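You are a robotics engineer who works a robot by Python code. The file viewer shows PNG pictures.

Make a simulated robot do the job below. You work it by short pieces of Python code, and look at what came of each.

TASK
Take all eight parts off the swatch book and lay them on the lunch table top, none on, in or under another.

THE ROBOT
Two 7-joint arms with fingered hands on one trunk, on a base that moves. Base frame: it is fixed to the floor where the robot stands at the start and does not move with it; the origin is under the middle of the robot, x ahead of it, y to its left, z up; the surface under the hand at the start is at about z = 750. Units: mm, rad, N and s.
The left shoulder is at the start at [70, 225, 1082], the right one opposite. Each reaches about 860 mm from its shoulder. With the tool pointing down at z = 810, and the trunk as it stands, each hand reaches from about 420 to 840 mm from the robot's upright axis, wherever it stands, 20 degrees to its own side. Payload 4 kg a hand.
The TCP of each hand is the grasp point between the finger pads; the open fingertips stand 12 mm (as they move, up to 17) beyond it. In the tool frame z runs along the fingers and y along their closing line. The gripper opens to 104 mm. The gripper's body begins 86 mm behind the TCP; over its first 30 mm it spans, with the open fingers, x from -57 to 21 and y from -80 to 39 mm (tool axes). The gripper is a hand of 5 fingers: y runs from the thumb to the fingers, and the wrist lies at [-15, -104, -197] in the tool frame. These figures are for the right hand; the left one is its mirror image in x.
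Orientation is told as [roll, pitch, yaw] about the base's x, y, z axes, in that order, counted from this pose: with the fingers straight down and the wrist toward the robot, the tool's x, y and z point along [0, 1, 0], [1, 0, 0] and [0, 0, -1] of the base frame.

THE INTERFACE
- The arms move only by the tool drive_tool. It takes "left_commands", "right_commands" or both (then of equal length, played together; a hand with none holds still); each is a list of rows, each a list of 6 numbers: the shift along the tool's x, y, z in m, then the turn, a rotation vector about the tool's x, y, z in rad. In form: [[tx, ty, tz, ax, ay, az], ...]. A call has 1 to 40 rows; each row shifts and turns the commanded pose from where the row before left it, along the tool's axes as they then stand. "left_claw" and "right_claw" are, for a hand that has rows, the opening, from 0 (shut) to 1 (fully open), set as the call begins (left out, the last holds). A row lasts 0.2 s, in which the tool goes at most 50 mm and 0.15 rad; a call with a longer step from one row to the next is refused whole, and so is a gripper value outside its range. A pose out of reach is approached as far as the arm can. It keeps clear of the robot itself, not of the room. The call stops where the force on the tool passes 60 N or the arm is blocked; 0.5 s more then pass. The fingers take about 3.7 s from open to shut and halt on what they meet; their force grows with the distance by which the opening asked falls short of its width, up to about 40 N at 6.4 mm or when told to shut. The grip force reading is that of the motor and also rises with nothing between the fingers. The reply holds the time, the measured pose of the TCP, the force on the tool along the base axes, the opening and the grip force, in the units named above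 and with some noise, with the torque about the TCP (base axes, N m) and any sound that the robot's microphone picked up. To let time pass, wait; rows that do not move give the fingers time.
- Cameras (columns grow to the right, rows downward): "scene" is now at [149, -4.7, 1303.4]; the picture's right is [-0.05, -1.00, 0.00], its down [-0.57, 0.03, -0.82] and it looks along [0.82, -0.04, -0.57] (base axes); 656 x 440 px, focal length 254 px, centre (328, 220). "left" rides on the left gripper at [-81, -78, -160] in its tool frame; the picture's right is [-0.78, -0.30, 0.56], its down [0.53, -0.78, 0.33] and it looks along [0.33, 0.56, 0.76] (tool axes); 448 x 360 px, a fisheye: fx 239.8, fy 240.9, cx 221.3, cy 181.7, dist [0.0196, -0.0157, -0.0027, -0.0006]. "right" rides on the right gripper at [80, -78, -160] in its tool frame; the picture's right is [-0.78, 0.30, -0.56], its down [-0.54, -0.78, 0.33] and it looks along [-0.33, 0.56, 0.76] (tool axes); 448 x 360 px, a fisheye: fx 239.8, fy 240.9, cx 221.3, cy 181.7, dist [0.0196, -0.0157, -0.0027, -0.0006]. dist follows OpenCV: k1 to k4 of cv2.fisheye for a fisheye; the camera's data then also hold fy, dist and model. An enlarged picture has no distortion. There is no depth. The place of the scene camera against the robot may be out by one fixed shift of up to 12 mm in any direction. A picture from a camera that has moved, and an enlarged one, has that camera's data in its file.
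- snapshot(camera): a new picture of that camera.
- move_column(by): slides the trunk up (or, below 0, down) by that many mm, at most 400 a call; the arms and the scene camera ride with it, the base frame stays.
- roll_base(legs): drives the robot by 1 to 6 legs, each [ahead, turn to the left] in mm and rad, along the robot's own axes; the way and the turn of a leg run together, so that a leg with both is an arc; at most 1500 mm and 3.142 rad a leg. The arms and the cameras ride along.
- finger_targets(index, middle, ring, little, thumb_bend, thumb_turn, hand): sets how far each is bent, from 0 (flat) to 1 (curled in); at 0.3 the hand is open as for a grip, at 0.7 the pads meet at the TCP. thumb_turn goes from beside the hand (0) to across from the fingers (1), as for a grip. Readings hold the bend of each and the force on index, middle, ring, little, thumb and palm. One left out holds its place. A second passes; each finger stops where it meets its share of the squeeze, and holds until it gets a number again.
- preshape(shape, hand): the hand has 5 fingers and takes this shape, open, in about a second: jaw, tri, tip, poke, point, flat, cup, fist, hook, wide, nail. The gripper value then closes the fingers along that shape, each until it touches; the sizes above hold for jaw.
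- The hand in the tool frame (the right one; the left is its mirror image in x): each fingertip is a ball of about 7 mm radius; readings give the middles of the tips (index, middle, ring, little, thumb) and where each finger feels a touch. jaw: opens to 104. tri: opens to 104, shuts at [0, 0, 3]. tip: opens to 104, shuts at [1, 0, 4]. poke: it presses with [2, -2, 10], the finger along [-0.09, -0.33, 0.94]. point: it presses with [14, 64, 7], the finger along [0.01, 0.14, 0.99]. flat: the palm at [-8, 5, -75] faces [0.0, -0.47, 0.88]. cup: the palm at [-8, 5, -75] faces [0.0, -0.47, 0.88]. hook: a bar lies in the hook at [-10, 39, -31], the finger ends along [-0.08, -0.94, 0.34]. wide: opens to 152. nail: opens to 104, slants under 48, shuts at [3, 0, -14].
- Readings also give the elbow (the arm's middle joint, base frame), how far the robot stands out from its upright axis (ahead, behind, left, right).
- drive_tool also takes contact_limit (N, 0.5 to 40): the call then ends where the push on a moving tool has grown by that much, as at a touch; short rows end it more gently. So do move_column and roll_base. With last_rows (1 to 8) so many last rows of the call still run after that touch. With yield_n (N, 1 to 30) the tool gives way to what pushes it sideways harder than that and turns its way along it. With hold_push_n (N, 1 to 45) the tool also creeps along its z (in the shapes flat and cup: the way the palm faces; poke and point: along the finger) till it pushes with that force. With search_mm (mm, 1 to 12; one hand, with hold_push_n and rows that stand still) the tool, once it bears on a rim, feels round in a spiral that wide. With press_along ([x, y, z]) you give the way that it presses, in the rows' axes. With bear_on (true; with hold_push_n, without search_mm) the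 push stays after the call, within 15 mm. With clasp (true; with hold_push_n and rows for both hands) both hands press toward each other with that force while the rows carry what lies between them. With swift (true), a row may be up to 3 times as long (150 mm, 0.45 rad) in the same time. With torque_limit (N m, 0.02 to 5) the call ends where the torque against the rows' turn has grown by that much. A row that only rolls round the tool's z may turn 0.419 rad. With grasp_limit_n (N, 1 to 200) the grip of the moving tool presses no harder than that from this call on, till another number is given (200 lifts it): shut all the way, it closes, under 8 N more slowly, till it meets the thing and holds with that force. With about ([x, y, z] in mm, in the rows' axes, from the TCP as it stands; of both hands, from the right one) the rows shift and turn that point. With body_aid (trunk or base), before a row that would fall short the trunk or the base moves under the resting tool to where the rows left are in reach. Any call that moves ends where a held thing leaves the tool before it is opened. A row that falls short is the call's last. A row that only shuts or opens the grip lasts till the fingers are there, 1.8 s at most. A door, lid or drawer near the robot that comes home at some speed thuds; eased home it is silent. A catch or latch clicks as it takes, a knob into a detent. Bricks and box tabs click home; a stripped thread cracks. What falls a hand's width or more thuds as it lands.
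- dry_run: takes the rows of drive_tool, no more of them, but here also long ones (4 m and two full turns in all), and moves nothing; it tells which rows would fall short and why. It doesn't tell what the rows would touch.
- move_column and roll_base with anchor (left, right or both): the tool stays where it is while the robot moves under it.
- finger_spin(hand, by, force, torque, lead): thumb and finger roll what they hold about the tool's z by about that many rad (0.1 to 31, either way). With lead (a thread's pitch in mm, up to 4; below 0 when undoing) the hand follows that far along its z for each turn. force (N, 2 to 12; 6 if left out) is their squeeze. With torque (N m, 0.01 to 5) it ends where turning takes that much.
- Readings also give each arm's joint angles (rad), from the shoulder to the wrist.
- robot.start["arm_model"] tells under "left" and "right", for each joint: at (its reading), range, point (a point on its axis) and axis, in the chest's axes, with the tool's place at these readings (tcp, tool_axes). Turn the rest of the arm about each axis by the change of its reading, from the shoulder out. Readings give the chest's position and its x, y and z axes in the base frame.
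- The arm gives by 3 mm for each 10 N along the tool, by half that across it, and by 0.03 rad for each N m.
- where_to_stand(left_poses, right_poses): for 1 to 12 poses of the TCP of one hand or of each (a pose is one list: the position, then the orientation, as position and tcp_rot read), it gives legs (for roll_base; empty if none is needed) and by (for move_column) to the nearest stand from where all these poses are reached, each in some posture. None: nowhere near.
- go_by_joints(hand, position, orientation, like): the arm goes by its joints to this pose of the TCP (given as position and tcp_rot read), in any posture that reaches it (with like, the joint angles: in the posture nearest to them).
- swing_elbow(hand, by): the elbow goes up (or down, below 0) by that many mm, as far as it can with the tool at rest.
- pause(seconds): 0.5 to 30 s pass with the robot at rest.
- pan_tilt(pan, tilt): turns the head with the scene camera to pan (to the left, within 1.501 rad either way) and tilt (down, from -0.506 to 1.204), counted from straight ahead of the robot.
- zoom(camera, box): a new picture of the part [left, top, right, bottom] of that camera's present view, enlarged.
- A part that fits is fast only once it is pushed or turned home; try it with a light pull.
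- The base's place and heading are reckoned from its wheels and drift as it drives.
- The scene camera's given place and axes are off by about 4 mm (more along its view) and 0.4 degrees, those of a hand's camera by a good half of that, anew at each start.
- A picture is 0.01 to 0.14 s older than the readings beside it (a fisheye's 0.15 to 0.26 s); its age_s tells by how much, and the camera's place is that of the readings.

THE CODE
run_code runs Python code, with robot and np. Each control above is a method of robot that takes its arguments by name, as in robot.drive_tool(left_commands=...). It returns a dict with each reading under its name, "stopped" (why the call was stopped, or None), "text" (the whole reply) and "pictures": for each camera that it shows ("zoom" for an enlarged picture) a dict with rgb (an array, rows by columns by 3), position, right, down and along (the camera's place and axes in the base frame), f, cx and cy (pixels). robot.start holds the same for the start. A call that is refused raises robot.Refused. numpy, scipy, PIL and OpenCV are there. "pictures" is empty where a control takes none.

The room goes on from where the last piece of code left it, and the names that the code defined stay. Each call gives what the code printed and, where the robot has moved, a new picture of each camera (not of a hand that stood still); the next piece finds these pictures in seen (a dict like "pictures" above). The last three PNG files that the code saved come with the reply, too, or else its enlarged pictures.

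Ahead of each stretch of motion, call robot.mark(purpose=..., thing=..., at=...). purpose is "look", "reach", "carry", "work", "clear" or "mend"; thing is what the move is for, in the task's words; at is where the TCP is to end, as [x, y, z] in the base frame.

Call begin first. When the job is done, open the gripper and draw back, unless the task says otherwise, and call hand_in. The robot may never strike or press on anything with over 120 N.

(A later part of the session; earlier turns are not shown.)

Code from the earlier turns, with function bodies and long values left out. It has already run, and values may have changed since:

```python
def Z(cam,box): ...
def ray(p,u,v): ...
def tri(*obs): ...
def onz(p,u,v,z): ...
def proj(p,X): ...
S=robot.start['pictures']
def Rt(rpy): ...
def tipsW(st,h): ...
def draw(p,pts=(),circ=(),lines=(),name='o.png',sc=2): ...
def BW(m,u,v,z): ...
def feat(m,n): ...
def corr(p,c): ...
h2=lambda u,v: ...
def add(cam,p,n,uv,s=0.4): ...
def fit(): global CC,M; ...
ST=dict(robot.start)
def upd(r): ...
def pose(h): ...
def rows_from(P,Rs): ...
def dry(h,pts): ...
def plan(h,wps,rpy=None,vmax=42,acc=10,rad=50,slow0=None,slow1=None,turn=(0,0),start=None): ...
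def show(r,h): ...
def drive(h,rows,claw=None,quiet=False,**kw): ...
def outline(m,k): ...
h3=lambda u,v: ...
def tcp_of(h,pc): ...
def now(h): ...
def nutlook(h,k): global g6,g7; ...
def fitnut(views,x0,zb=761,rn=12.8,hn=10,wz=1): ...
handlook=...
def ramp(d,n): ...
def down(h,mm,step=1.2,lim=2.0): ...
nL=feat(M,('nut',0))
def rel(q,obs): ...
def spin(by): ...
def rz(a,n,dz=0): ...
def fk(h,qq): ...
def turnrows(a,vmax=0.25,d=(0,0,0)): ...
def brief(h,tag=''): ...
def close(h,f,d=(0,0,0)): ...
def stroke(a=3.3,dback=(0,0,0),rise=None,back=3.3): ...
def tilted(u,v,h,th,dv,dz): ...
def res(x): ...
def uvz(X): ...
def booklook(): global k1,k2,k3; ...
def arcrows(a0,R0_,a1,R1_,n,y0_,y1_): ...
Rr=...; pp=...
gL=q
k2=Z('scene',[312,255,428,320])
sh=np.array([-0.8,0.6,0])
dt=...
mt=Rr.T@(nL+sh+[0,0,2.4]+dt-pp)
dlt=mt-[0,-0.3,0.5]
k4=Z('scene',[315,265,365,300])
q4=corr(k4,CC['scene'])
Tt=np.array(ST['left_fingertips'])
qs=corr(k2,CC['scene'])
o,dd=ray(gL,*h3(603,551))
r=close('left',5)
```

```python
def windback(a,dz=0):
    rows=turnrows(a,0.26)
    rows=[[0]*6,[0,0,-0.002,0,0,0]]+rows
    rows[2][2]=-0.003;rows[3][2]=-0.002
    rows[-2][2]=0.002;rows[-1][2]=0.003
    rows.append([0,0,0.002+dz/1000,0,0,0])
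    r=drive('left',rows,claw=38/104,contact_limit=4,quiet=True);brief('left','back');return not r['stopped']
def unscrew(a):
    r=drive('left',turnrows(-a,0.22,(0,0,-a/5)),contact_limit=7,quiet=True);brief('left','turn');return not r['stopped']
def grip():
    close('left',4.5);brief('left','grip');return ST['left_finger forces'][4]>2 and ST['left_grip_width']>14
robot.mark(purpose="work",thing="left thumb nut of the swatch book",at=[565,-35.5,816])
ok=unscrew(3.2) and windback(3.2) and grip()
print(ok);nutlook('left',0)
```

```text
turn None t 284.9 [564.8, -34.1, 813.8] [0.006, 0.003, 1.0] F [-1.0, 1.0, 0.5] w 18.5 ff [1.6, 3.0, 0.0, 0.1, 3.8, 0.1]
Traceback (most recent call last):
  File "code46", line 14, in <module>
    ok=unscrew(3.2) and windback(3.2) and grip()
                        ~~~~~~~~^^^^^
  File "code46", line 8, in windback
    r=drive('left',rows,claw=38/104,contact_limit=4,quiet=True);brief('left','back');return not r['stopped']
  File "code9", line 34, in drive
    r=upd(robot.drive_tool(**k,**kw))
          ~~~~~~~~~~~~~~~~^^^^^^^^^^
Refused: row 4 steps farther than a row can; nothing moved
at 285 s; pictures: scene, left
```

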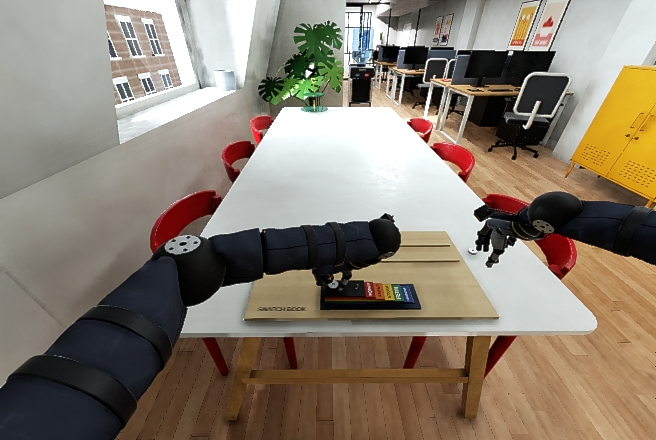

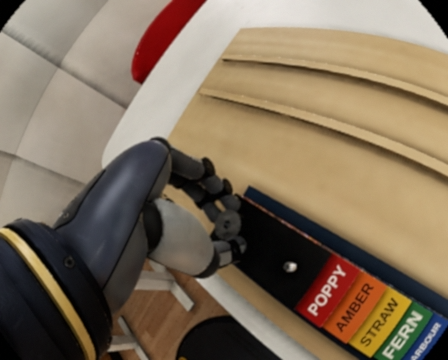

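```python
def spinrows(a,vmax):
    sg=np.sign(a);rest=abs(a)-0.42;n=int(np.ceil(rest/vmax))
    return [[0,0,0,0,0,sg*x] for x in [0.07,0.14]+[rest/n]*n+[0.14,0.07]]
def windback(a,dz=0):
    rows=spinrows(a,0.26)
    rows[0][2]=-0.003;rows[1][2]=-0.002;rows[-2][2]=0.002;rows[-1][2]=0.003
    rows=[[0]*6,[0]*6,[0,0,-0.002,0,0,0]]+rows+[[0,0,0.002+dz/1000,0,0,0]]
    r=drive('left',rows,claw=38/104,contact_limit=4,quiet=True);brief('left','back');return not r['stopped']
def unscrew(a):
    rows=spinrows(-a,0.22)
    for i in (0,1,-2,-1): rows[i][2]=-a/6/4/1000
    r=drive('left',rows,contact_limit=7,quiet=True);brief('left','turn');return not r['stopped']
robot.mark(purpose="work",thing="left thumb nut of the swatch book",at=[565,-35.5,816])
ok=windback(3.2) and grip()
print(ok);nutlook('left',0)
```

```text
back None t 289.9 [563.5, -34.4, 813.8] [-0.007, -0.006, -2.202] F [0.4, 0.2, -0.5] w 37.6 ff [0.0, 0.0, 0.0, 0.0, 0.0, 0.1]
grip None t 291.4 [563.6, -34.5, 814.1] [-0.006, -0.007, -2.201] F [-0.9, -0.3, -0.2] w 17.7 ff [1.5, 3.1, 0.0, 0.0, 3.2, 0.0]
True
[560.74802863 -34.71620818 813.93244093]
at 291 s; pictures: scene, left, a.png, b.png
```

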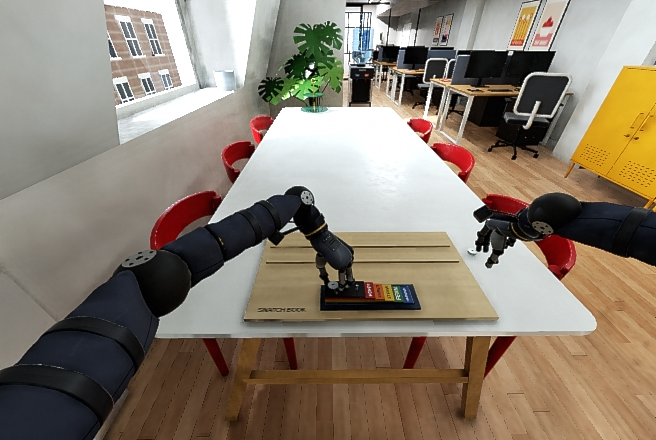

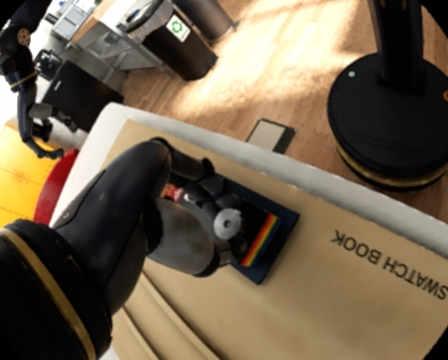

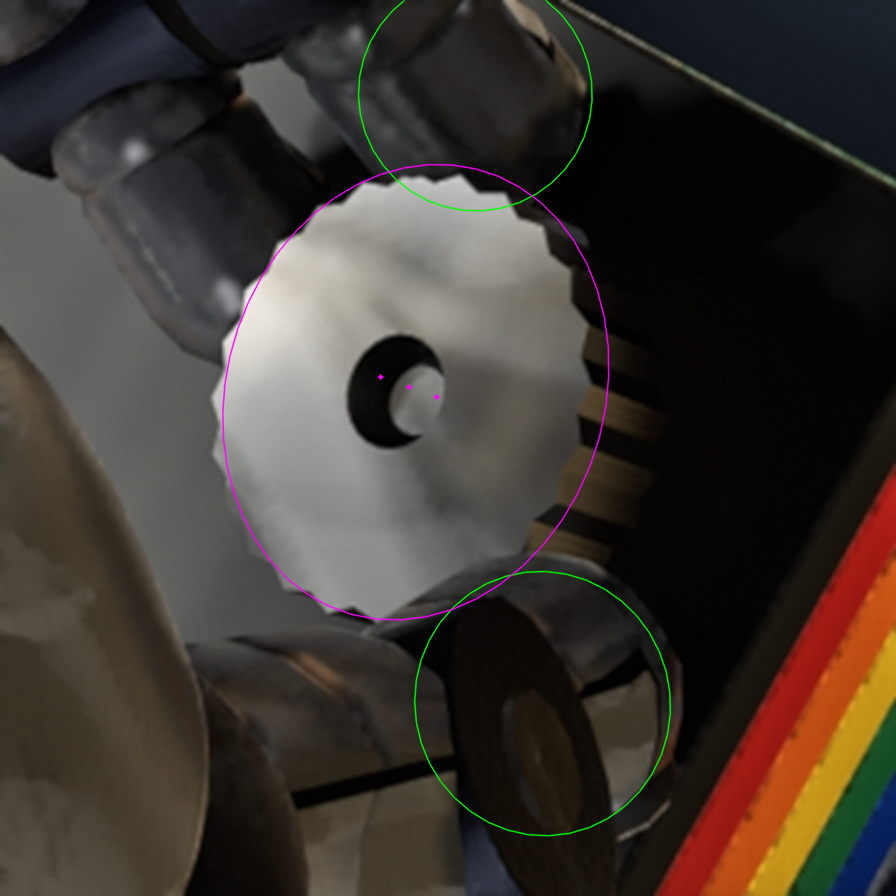

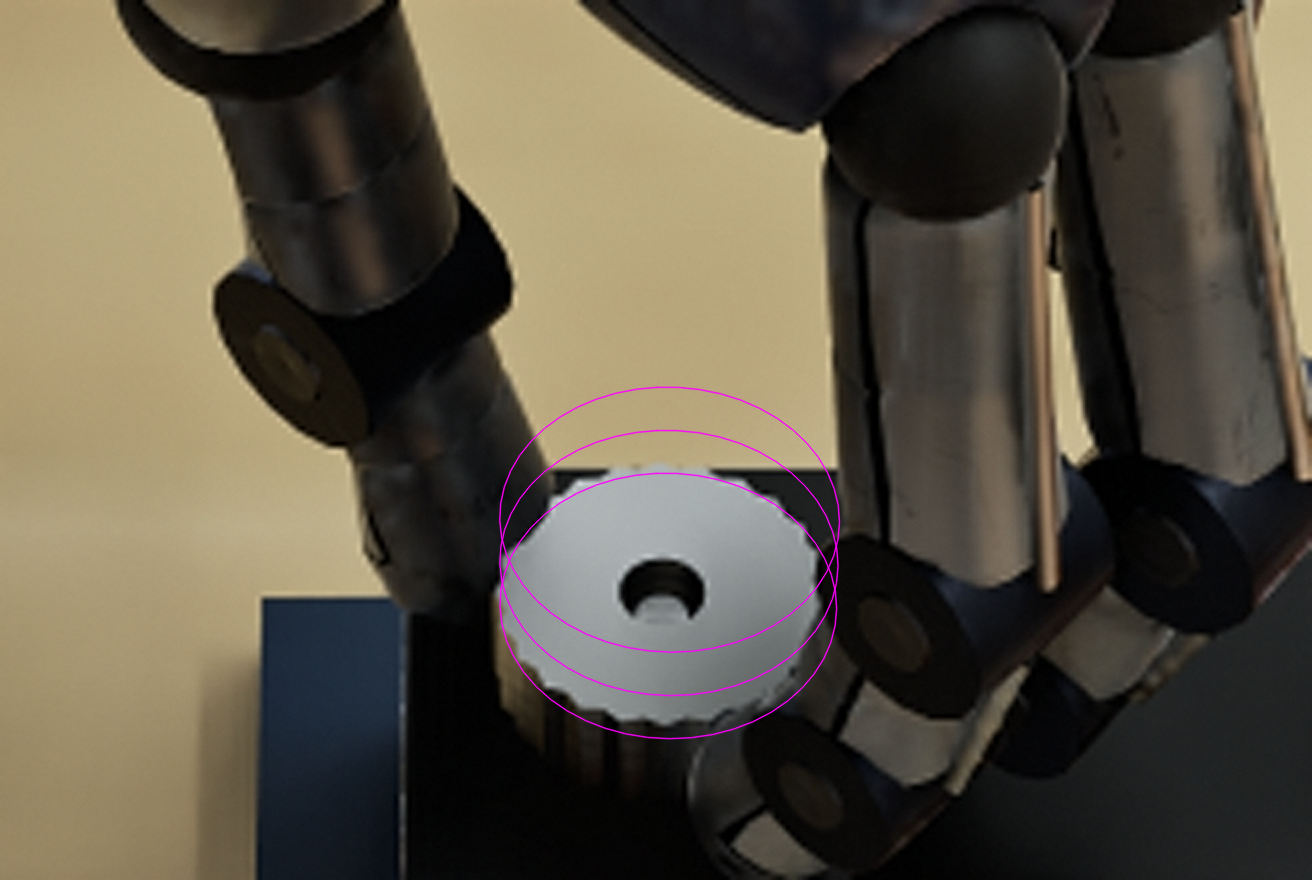

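```python
robot.mark(purpose="work",thing="left thumb nut of the swatch book",at=[564.5,-35,816])
ok=unscrew(3.2) and windback(3.2,-0.4) and grip() and unscrew(3.3) and windback(3.4,-0.2) and grip() and unscrew(3.55)
print(ok);nutlook('left',0)
```

```text
turn None t 295.3 [564.0, -34.4, 814.2] [0.008, 0.004, 1.001] F [-0.6, 1.2, 1.6] w 17.8 ff [2.4, 3.1, 0.0, 0.0, 4.4, 0.0]
back None t 300.3 [565.2, -33.2, 813.9] [-0.005, -0.001, -2.201] F [-0.1, -0.3, -0.1] w 38.0 ff [0.1, 0.1, 0.1, 0.0, 0.1, 0.1]
grip None t 301.8 [565.4, -33.0, 813.8] [-0.005, -0.001, -2.2] F [0.1, 1.6, -0.7] w 18.8 ff [2.6, 1.9, 0.1, 0.0, 4.7, 0.1]
turn None t 305.8 [563.7, -35.8, 814.7] [0.006, 0.003, 1.102] F [2.0, -1.7, 3.0] w 18.3 ff [3.3, 1.5, 0.1, 0.0, 5.4, 0.1]
back None t 311.0 [564.2, -35.6, 814.9] [-0.003, -0.002, -2.299] F [-0.3, 0.1, 0.7] w 37.1 ff [0.0, 0.0, 0.1, 0.0, 0.0, 0.1]
grip None t 313.3 [563.2, -35.1, 814.5] [-0.004, 0.0, -2.299] F [1.0, 1.1, 0.3] w 19.8 ff [1.0, 1.8, 0.0, 0.0, 4.1, 0.0]
turn None t 317.6 [564.4, -34.3, 815.4] [0.004, 0.005, 1.254] F [0.6, -1.4, -0.3] w 21.0 ff [1.6, 1.7, 0.0, 0.0, 4.0, 0.1]
True
[566.41904213 -35.18036671 815.76425347]
at 318 s; pictures: scene, left, a.png, b.png
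```

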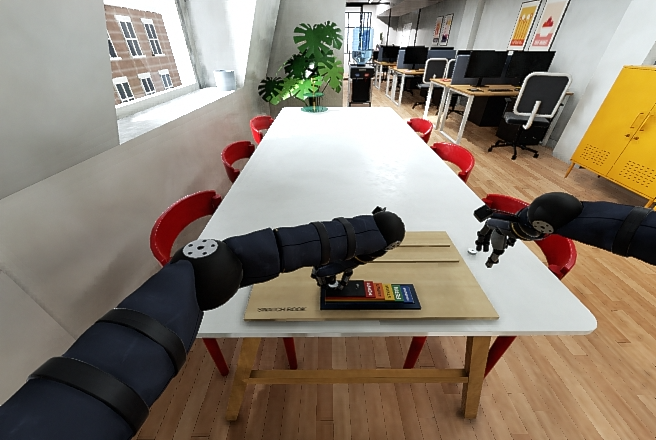

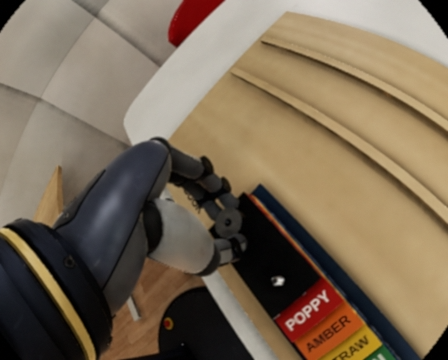

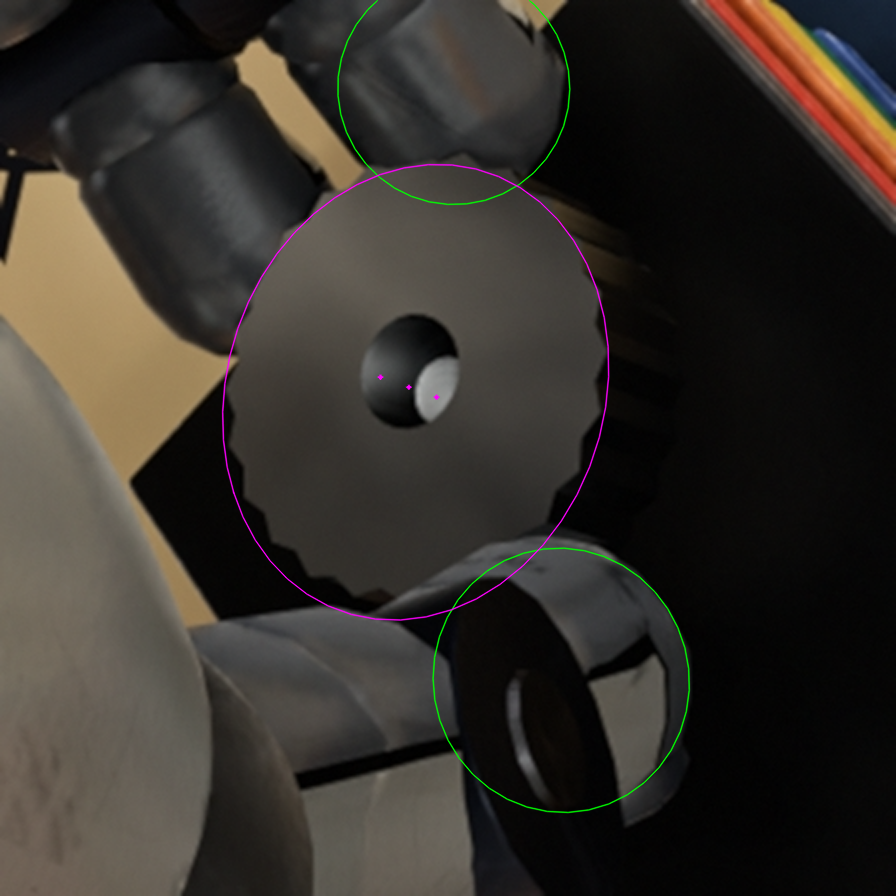

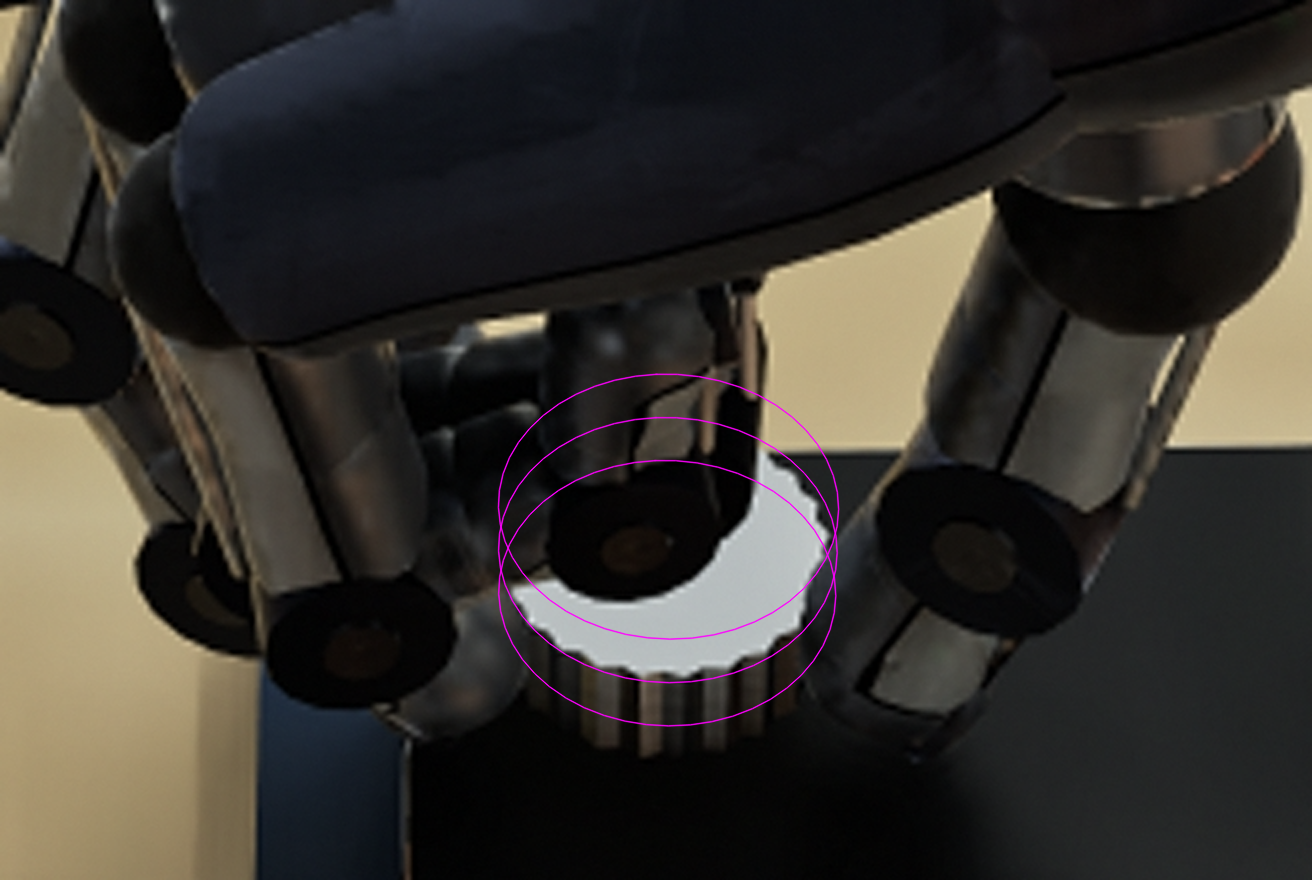

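```python
robot.mark(purpose="work",thing="left thumb nut of the swatch book",at=[564.5,-35,819])
r=drive('left',[[0,0,-0.0008,0,0,0]]*4+[[0]*6]*2,contact_limit=2.0)
nutlook('left',0)
```

```text
stopped None t 319.0
   left_position: [565.0, -34.4, 818.0]
   left_tcp_rot: [0.004, 0.005, 1.252]
   left_ft_force: [0.0, 0.0, 0.0]
   left_mean force: [0.07, -0.12, -0.32]
   left_wrist_torque: [0.01, -0.01, 0.03]
   left_grip_width: 20.0
   left_finger_force: 4.3
   left_bend: [0.62, 0.63, 1.0, 1.0, 0.63, 1.0]
   left_finger forces: [1.9, 1.7, 0.0, 0.0, 3.5, 0.1]
   left_fingertips: [[-7.7, 17.3, 3.9], [8.9, 15.6, 3.1], [24.8, -5.4, -63.2], [36.8, -7.4, -68.0], [1.2, -18.3, 3.2]]
   left_touch: [[-5.5, 11.6, 4.0], [5.5, 11.5, 3.5], -, -, [0.9, -12.7, 3.4]]
   left_joint angles: [1.477, -0.161, -1.655, 1.045, 1.11, -1.96, 2.398]
   left joints allow a turn about the tool's z of: [3.84, -0.524]
   chest position: [1.1, -0.3, 1080.9]
[566.36785987 -34.45071696 818.70429093]
at 319 s; pictures: scene, a.png, b.png
```

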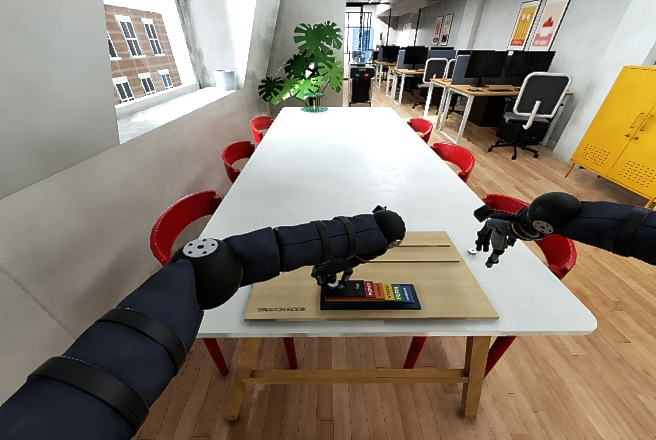

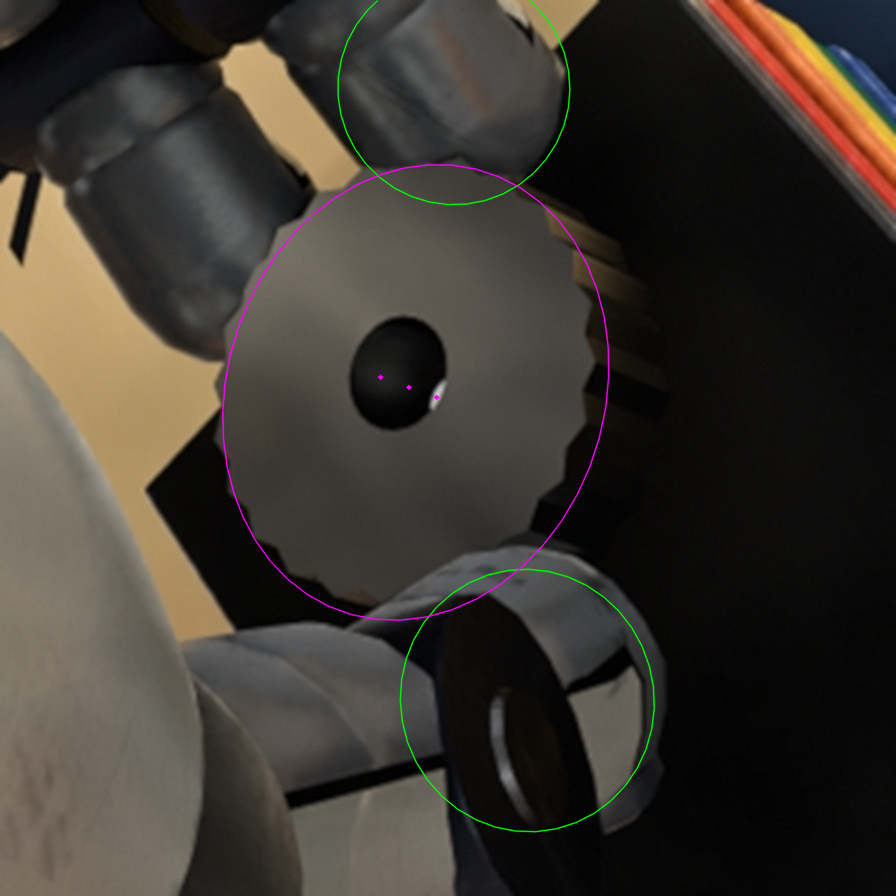

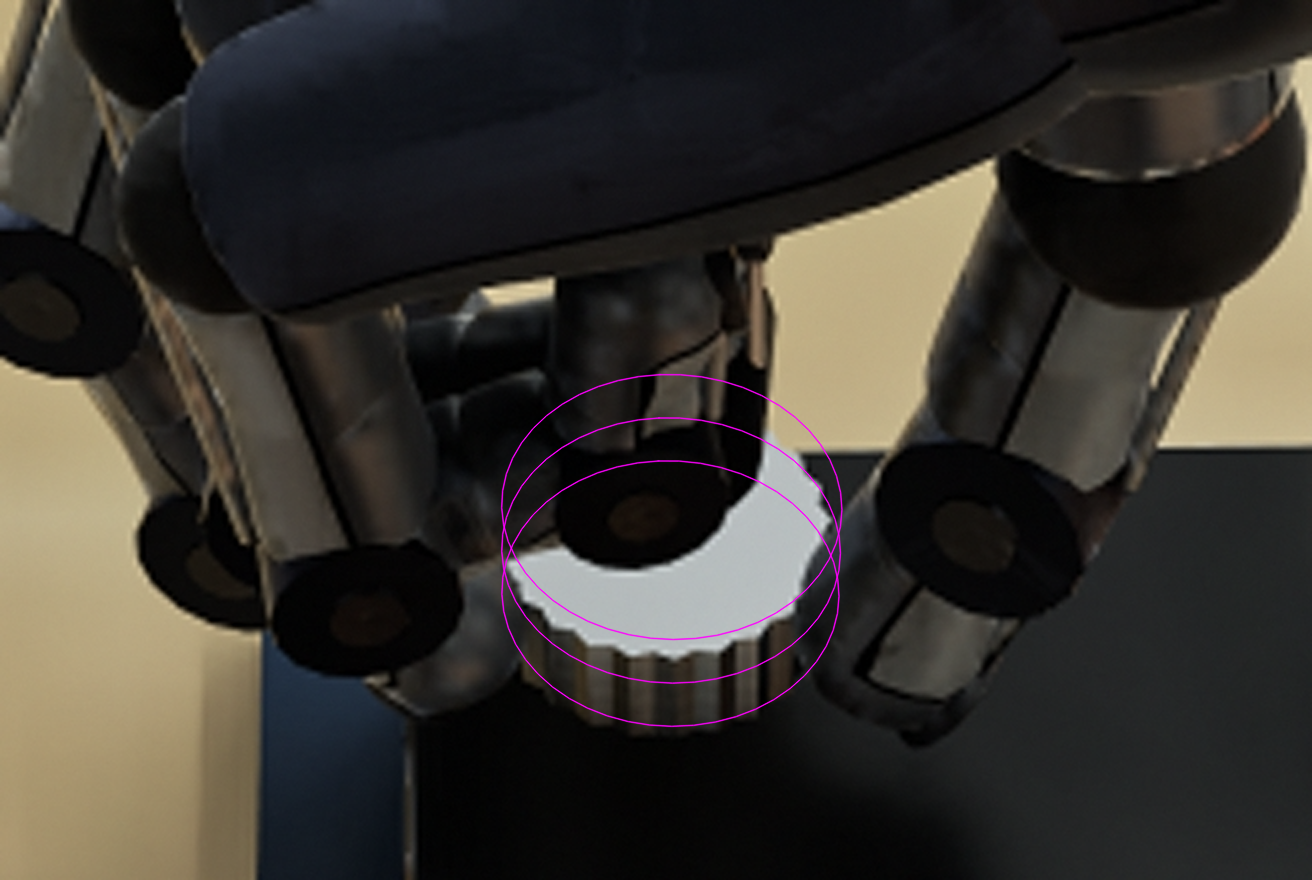

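```python
p0=np.array([565,-34.8,818.5]);r0=pose('left')[1];T=BW(M,-255,125,768)
rows=plan('left',[(p0[0],p0[1],860),(T[0],T[1],825),T],[0,0,0.25],vmax=30,acc=6,rad=[(25,60),(80,40)],slow0=(8,2.5),turn=(20,15),start=(p0,r0))
tx=robot.dry_run(left_commands=rows+[[0,0,0.01,0,0,0]])['text'];print(T,len(rows),tx)
assert 'every row' in tx
robot.mark(purpose="carry",thing="left thumb nut",at=[float(T[0]),float(T[1]),762])
r=drive('left',rows,quiet=True);brief('left')
if not r['stopped']: r=down('left',10,1.0)
q,pp,Rr=handlook('left',sc=2)
k2=Z('scene',[312,255,428,320]);draw(k2,name='b.png',sc=1)
```

```text
[701.86925321 213.47647836 768.        ] 20 every row is in reach
left fingertips at the last pose, as now bent (base frame): [[720.0, 210.0, 755.0], [715.0, 226.0, 755.0], [691.0, 237.0, 822.0], [686.0, 248.0, 827.0], [684.0, 210.0, 756.0]]
 None t 323.5 [702.0, 213.0, 769.7] [0.006, 0.0, 0.247] F [0.1, 0.2, -0.1] w 17.2 ff [2.3, 1.8, 0.0, 0.0, 4.1, 0.1]
stopped stopped in row 10 (left hand): the force on the tool changed by as much as was asked; the commanded pose now lies on the row's line, as far along as the tool got t 326.0
   left_position: [701.7, 212.5, 761.7]
   left_tcp_rot: [0.004, 0.002, 0.251]
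   left_ft_force: [-0.6, 0.5, 1.4]
   left_wrist_torque: [-0.01, 0.02, -0.01]
   left_grip_width: 19.8
   left_finger_force: 3.8
   left_bend: [0.63, 0.64, 0.99, 1.0, 0.63, 1.0]
   left_finger forces: [2.1, 1.4, 0.1, 0.0, 4.6, 0.1]
   left_fingertips: [[-7.5, 17.3, 4.3], [9.3, 15.8, 3.8], [24.9, -5.1, -60.8], [35.9, -7.4, -66.7], [-0.3, -18.4, 2.5]]
   left_touch: [[-6.1, 12.2, 3.9], [6.1, 10.4, 2.8], -, -, [0.0, -15.3, 4.8]]
   left_joint angles: [1.471, 0.548, -1.798, 1.253, 0.939, -0.983, 1.244]
   left joints allow a turn about the tool's z of: [1.571, -1.222]
   chest position: [0.9, -0.2, 1081.4]
   stopped in row 10 (left hand): the force on the tool changed by as much as was asked; the commanded pose now lies on the row's line, as far along as the tool got
tcp by cam [703.  212.2 761.5]
at 326 s; pictures: scene, left, a.png, b.png
```

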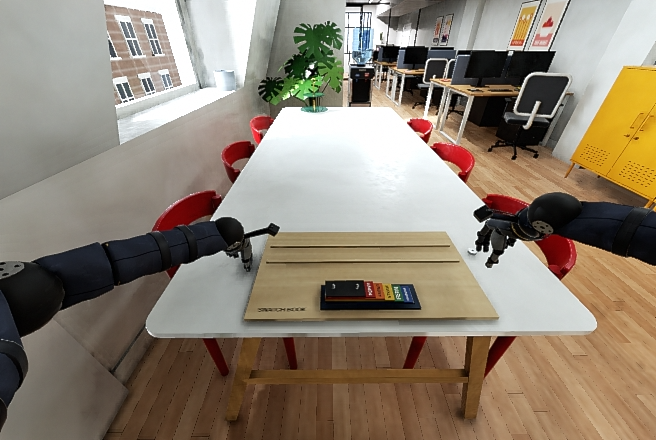

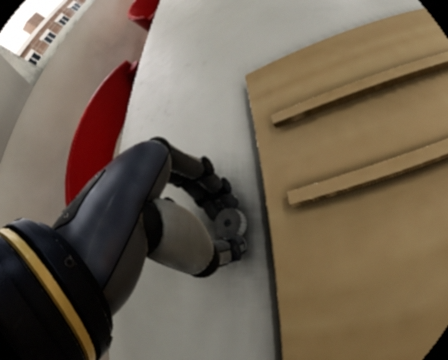

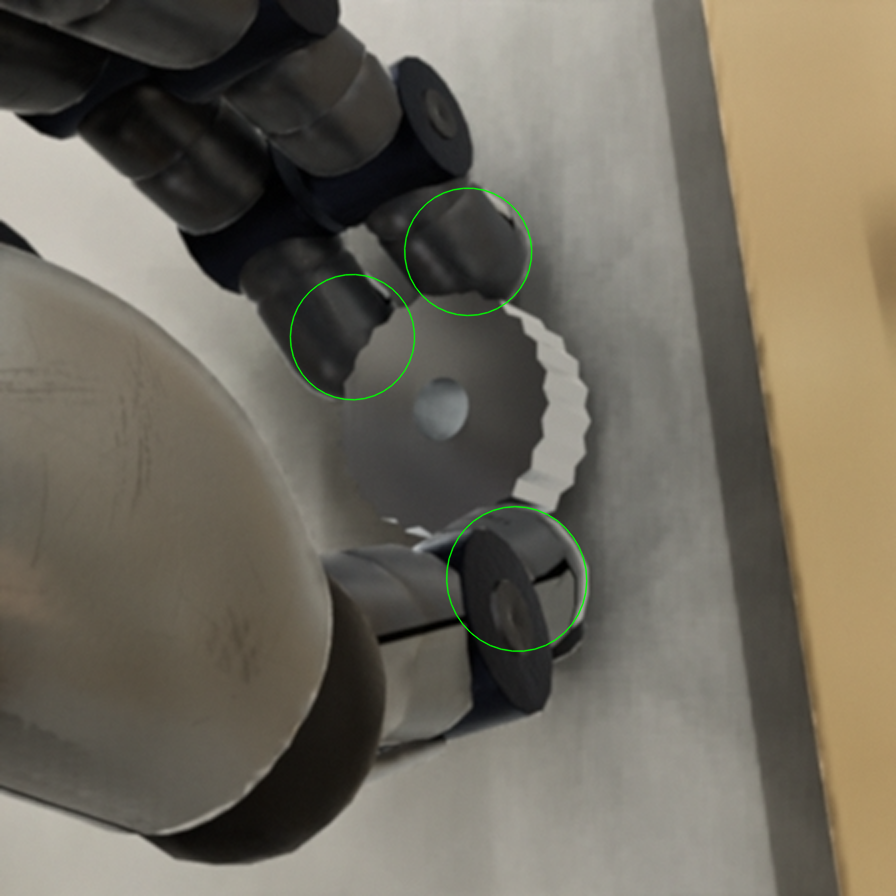

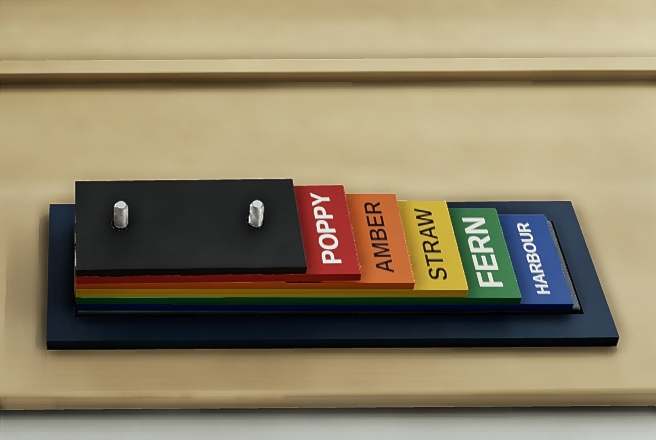

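```python
def edge_pts(k):
    return [feat(M,('pl',k,n))+sh for n in ('NL','FL','FR','NR')]
def platelook(h,k):
    global qh,qs,pp,Rr
    g=Z(h,[150,150,290,290] if h=='right' else [165,150,305,290]);pp,Rr=tcp_of(h,g);qh=corr(g,CC[h])
    pf,_=fk(h,ST[h+'_joint angles'])
    print('uvz reading',uvz(ST[h+'_position']),'cam',uvz(pp),'fk',uvz(pf[-1]))
    Tt=np.array(ST[h+'_fingertips'])
    draw(qh,pts=edge_pts(k)+[feat(M,('nut',i))+sh for i in (0,1)],circ=[(pp+Rr@Tt[i],7) for i in (0,1,4)],name='a.png',sc=3)
    uc=30+12*k;c_=proj(S['scene'],BW(M,uc,-5,M['zc']-5*k+8))
    g=Z('scene',[int(c_[0]-27),int(c_[1]-18),int(c_[0]+27),int(c_[1]+18)]);qs=corr(g,CC['scene'])
    draw(qs,pts=edge_pts(k),circ=[(np.array(ST[h+'_position'])+Rr@Tt[i],7) for i in (0,1,4)],name='b.png')
p0=np.array([701.9,212.8,761.4]);r0=Rt([0,0,0.25])
robot.mark(purpose="clear",thing="left thumb nut",at=[702,213,800])
r=drive('left',[[0]*6]*3,claw=64/104,quiet=True) if False else None
rows=[[0]*6]*3+plan('left',[(p0[0],p0[1],835),BW(M,29.5,-0.8,865),BW(M,29.5,-0.8,820)],[0,0,-0.045],vmax=40,acc=9,rad=[(45,70),(70,30)],slow0=(8,6),turn=(20,10),start=(p0,r0))
tx=robot.dry_run(left_commands=rows+[[0,0,0.02,0,0,0]])['text'];print(len(rows),tx)
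assert 'every row' in tx
robot.mark(purpose="reach",thing="black cover of the swatch book",at=[float(x) for x in BW(M,29.5,-0.8,801)])
r=drive('left',rows,claw=62/104)
platelook('left',0)
```

```text
19 every row is in reach
left fingertips at the last pose, as now bent (base frame): [[579.0, -73.0, 795.0], [579.0, -56.0, 797.0], [558.0, -39.0, 861.0], [557.0, -28.0, 867.0], [545.0, -63.0, 796.0]]
stopped None t 331.4
   left_position: [564.5, -63.9, 818.9]
   left_tcp_rot: [0.003, 0.003, -0.043]
   left_ft_force: [-0.1, 0.2, -0.2]
   left_wrist_torque: [0.02, 0.0, -0.01]
   left_grip_width: 62.9
   left_finger_force: 0.1
   left_bend: [0.46, 0.46, 0.95, 0.96, 0.45, 0.99]
   left_finger forces: [0.0, 0.0, 0.0, 0.0, 0.0, 0.1]
   left_fingertips: [[-9.6, 38.3, 3.5], [9.0, 38.4, 3.7], [24.1, -6.7, -56.1], [35.7, -8.2, -62.3], [-0.3, -39.4, 2.9]]
   left_joint angles: [1.569, 0.145, -1.768, 1.58, 0.908, -1.311, 1.546]
   left joints allow a turn about the tool's z of: [2.443, -1.571]
   chest position: [1.1, -0.4, 1081.1]
uvz reading [2.830e+01 3.000e-01 8.189e+02] cam [ 29.5   1.5 819.4] fk [2.830e+01 4.000e-01 8.183e+02]
at 331 s; pictures: scene, left, a.png, b.png
```

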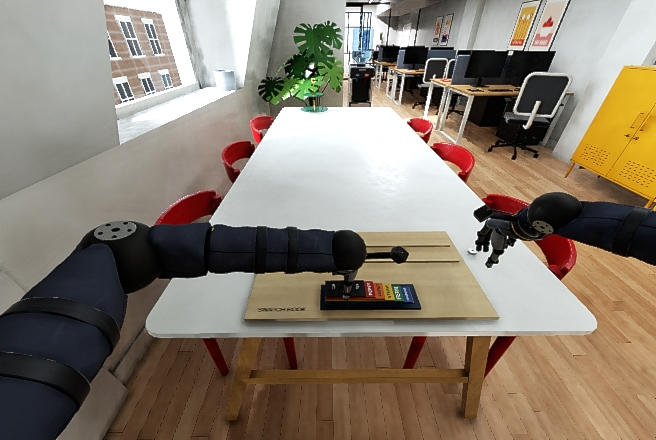

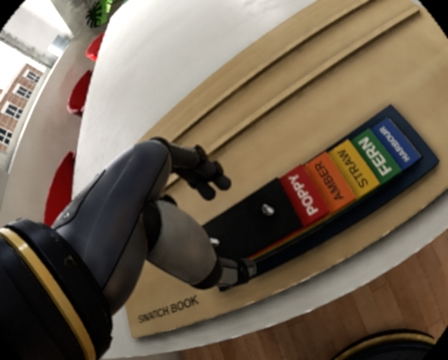

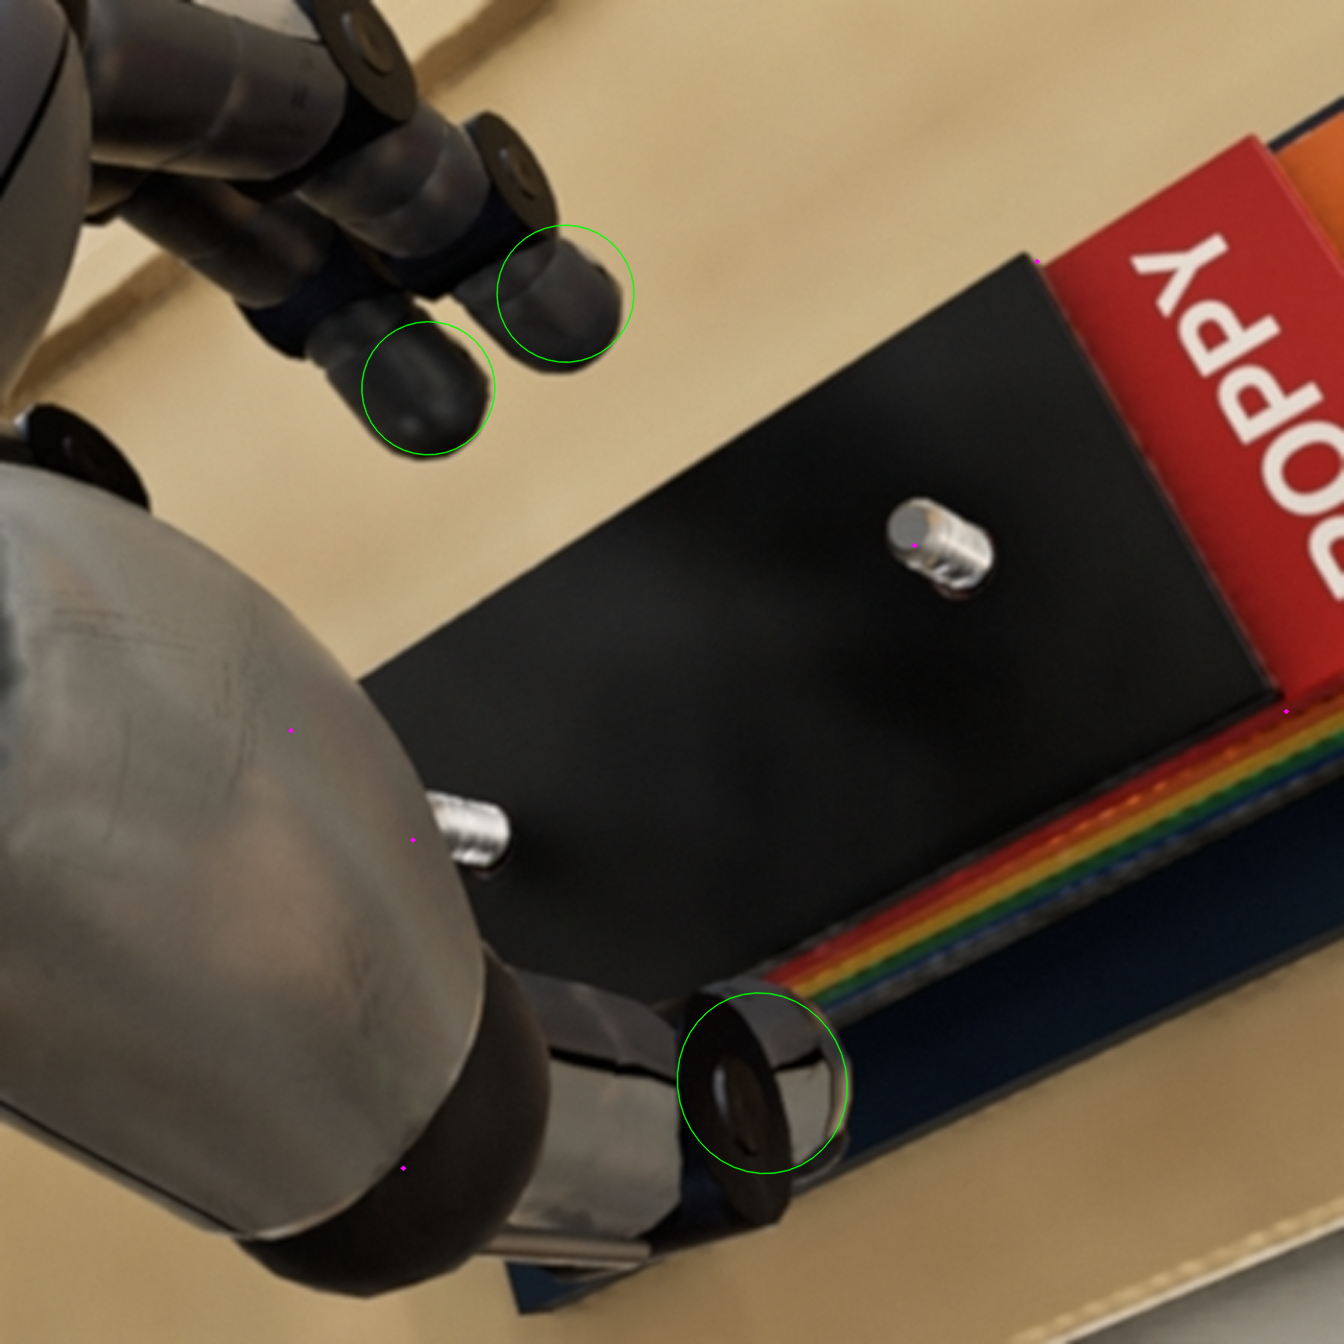

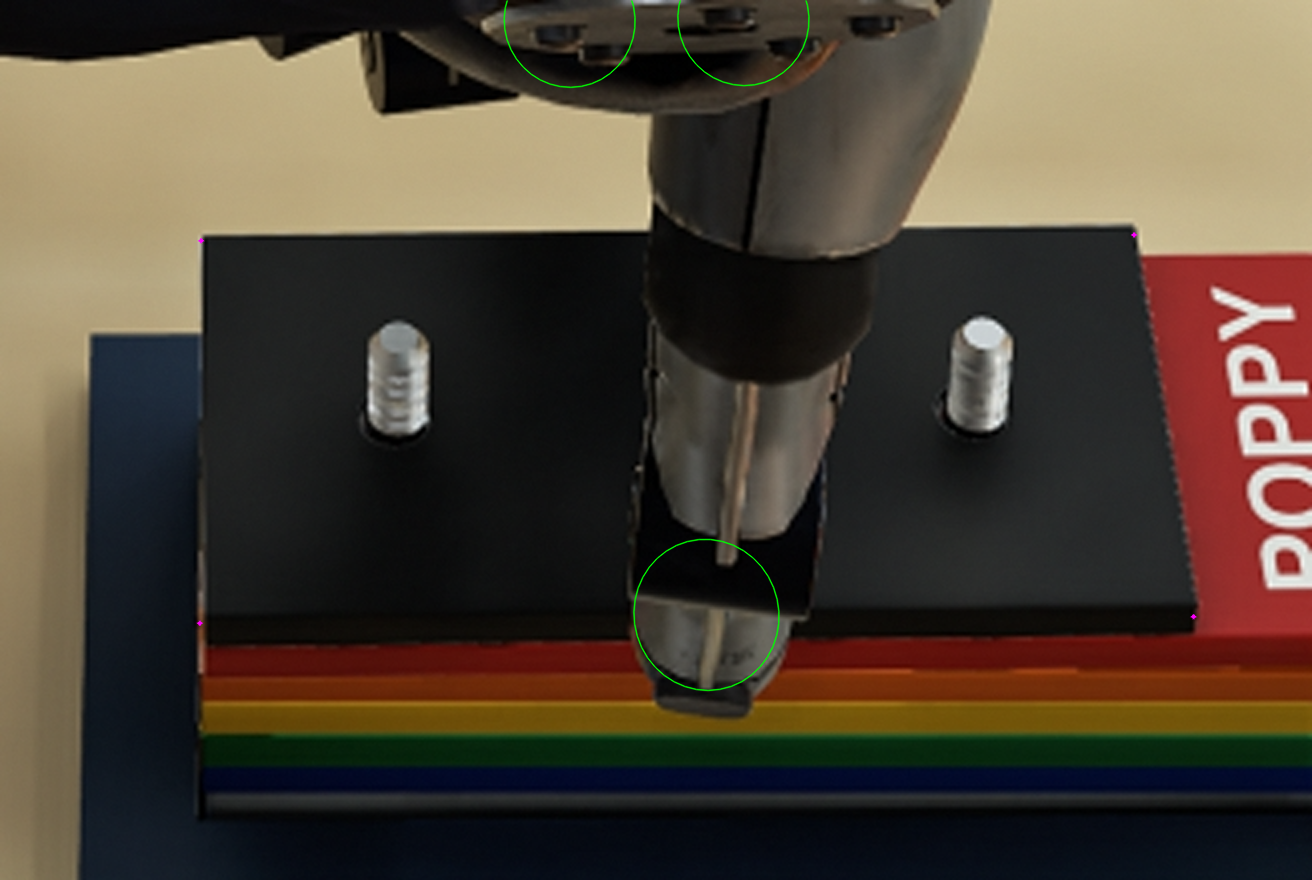

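```python
robot.mark(purpose="reach",thing="black cover of the swatch book",at=[float(x) for x in BW(M,29.5,0,801)])
r=drive('left',ramp((-0.7,0.2,17.7),5),claw=57/104,contact_limit=3,quiet=True);brief('left')
r=close('left',4);show(r,'left')
platelook('left',0)
```

```text
None t 332.9 [563.3, -64.5, 802.0] [0.003, 0.003, -0.043] F [0.0, 0.3, -0.2] w 56.6 ff [0.0, 0.0, 0.0, 0.0, 0.0, 0.0]
stopped None t 334.2
   left_position: [563.3, -64.5, 802.2]
   left_tcp_rot: [0.003, 0.003, -0.043]
   left_ft_force: [0.8, 0.7, 0.1]
   left_mean force: [0.37, 0.11, 0.08]
   left_wrist_torque: [0.01, -0.03, -0.01]
   left_grip_width: 47.3
   left_finger_force: 4.1
   left_bend: [0.52, 0.52, 0.98, 0.99, 0.51, 1.0]
   left_finger forces: [2.1, 1.7, 0.0, 0.0, 3.4, 0.0]
   left_fingertips: [[-8.1, 30.0, 4.3], [9.4, 30.4, 3.7], [24.2, -7.3, -59.9], [35.8, -7.6, -65.8], [0.2, -29.9, 3.5]]
   left_touch: [[-8.6, 25.3, 4.4], [8.7, 24.9, 4.1], -, -, [0.1, -24.7, 2.9]]
   left_joint angles: [1.538, 0.138, -1.784, 1.567, 0.874, -1.295, 1.56]
   left joints allow a turn about the tool's z of: [2.443, -1.396]
   chest position: [1.2, -0.3, 1081.1]
uvz reading [ 2.900e+01 -8.000e-01  8.022e+02] cam [ 3.150e+01 -2.000e-01  8.017e+02] fk [2.920e+01 4.000e-01 8.013e+02]
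at 334 s; pictures: scene, left, a.png, b.png
```

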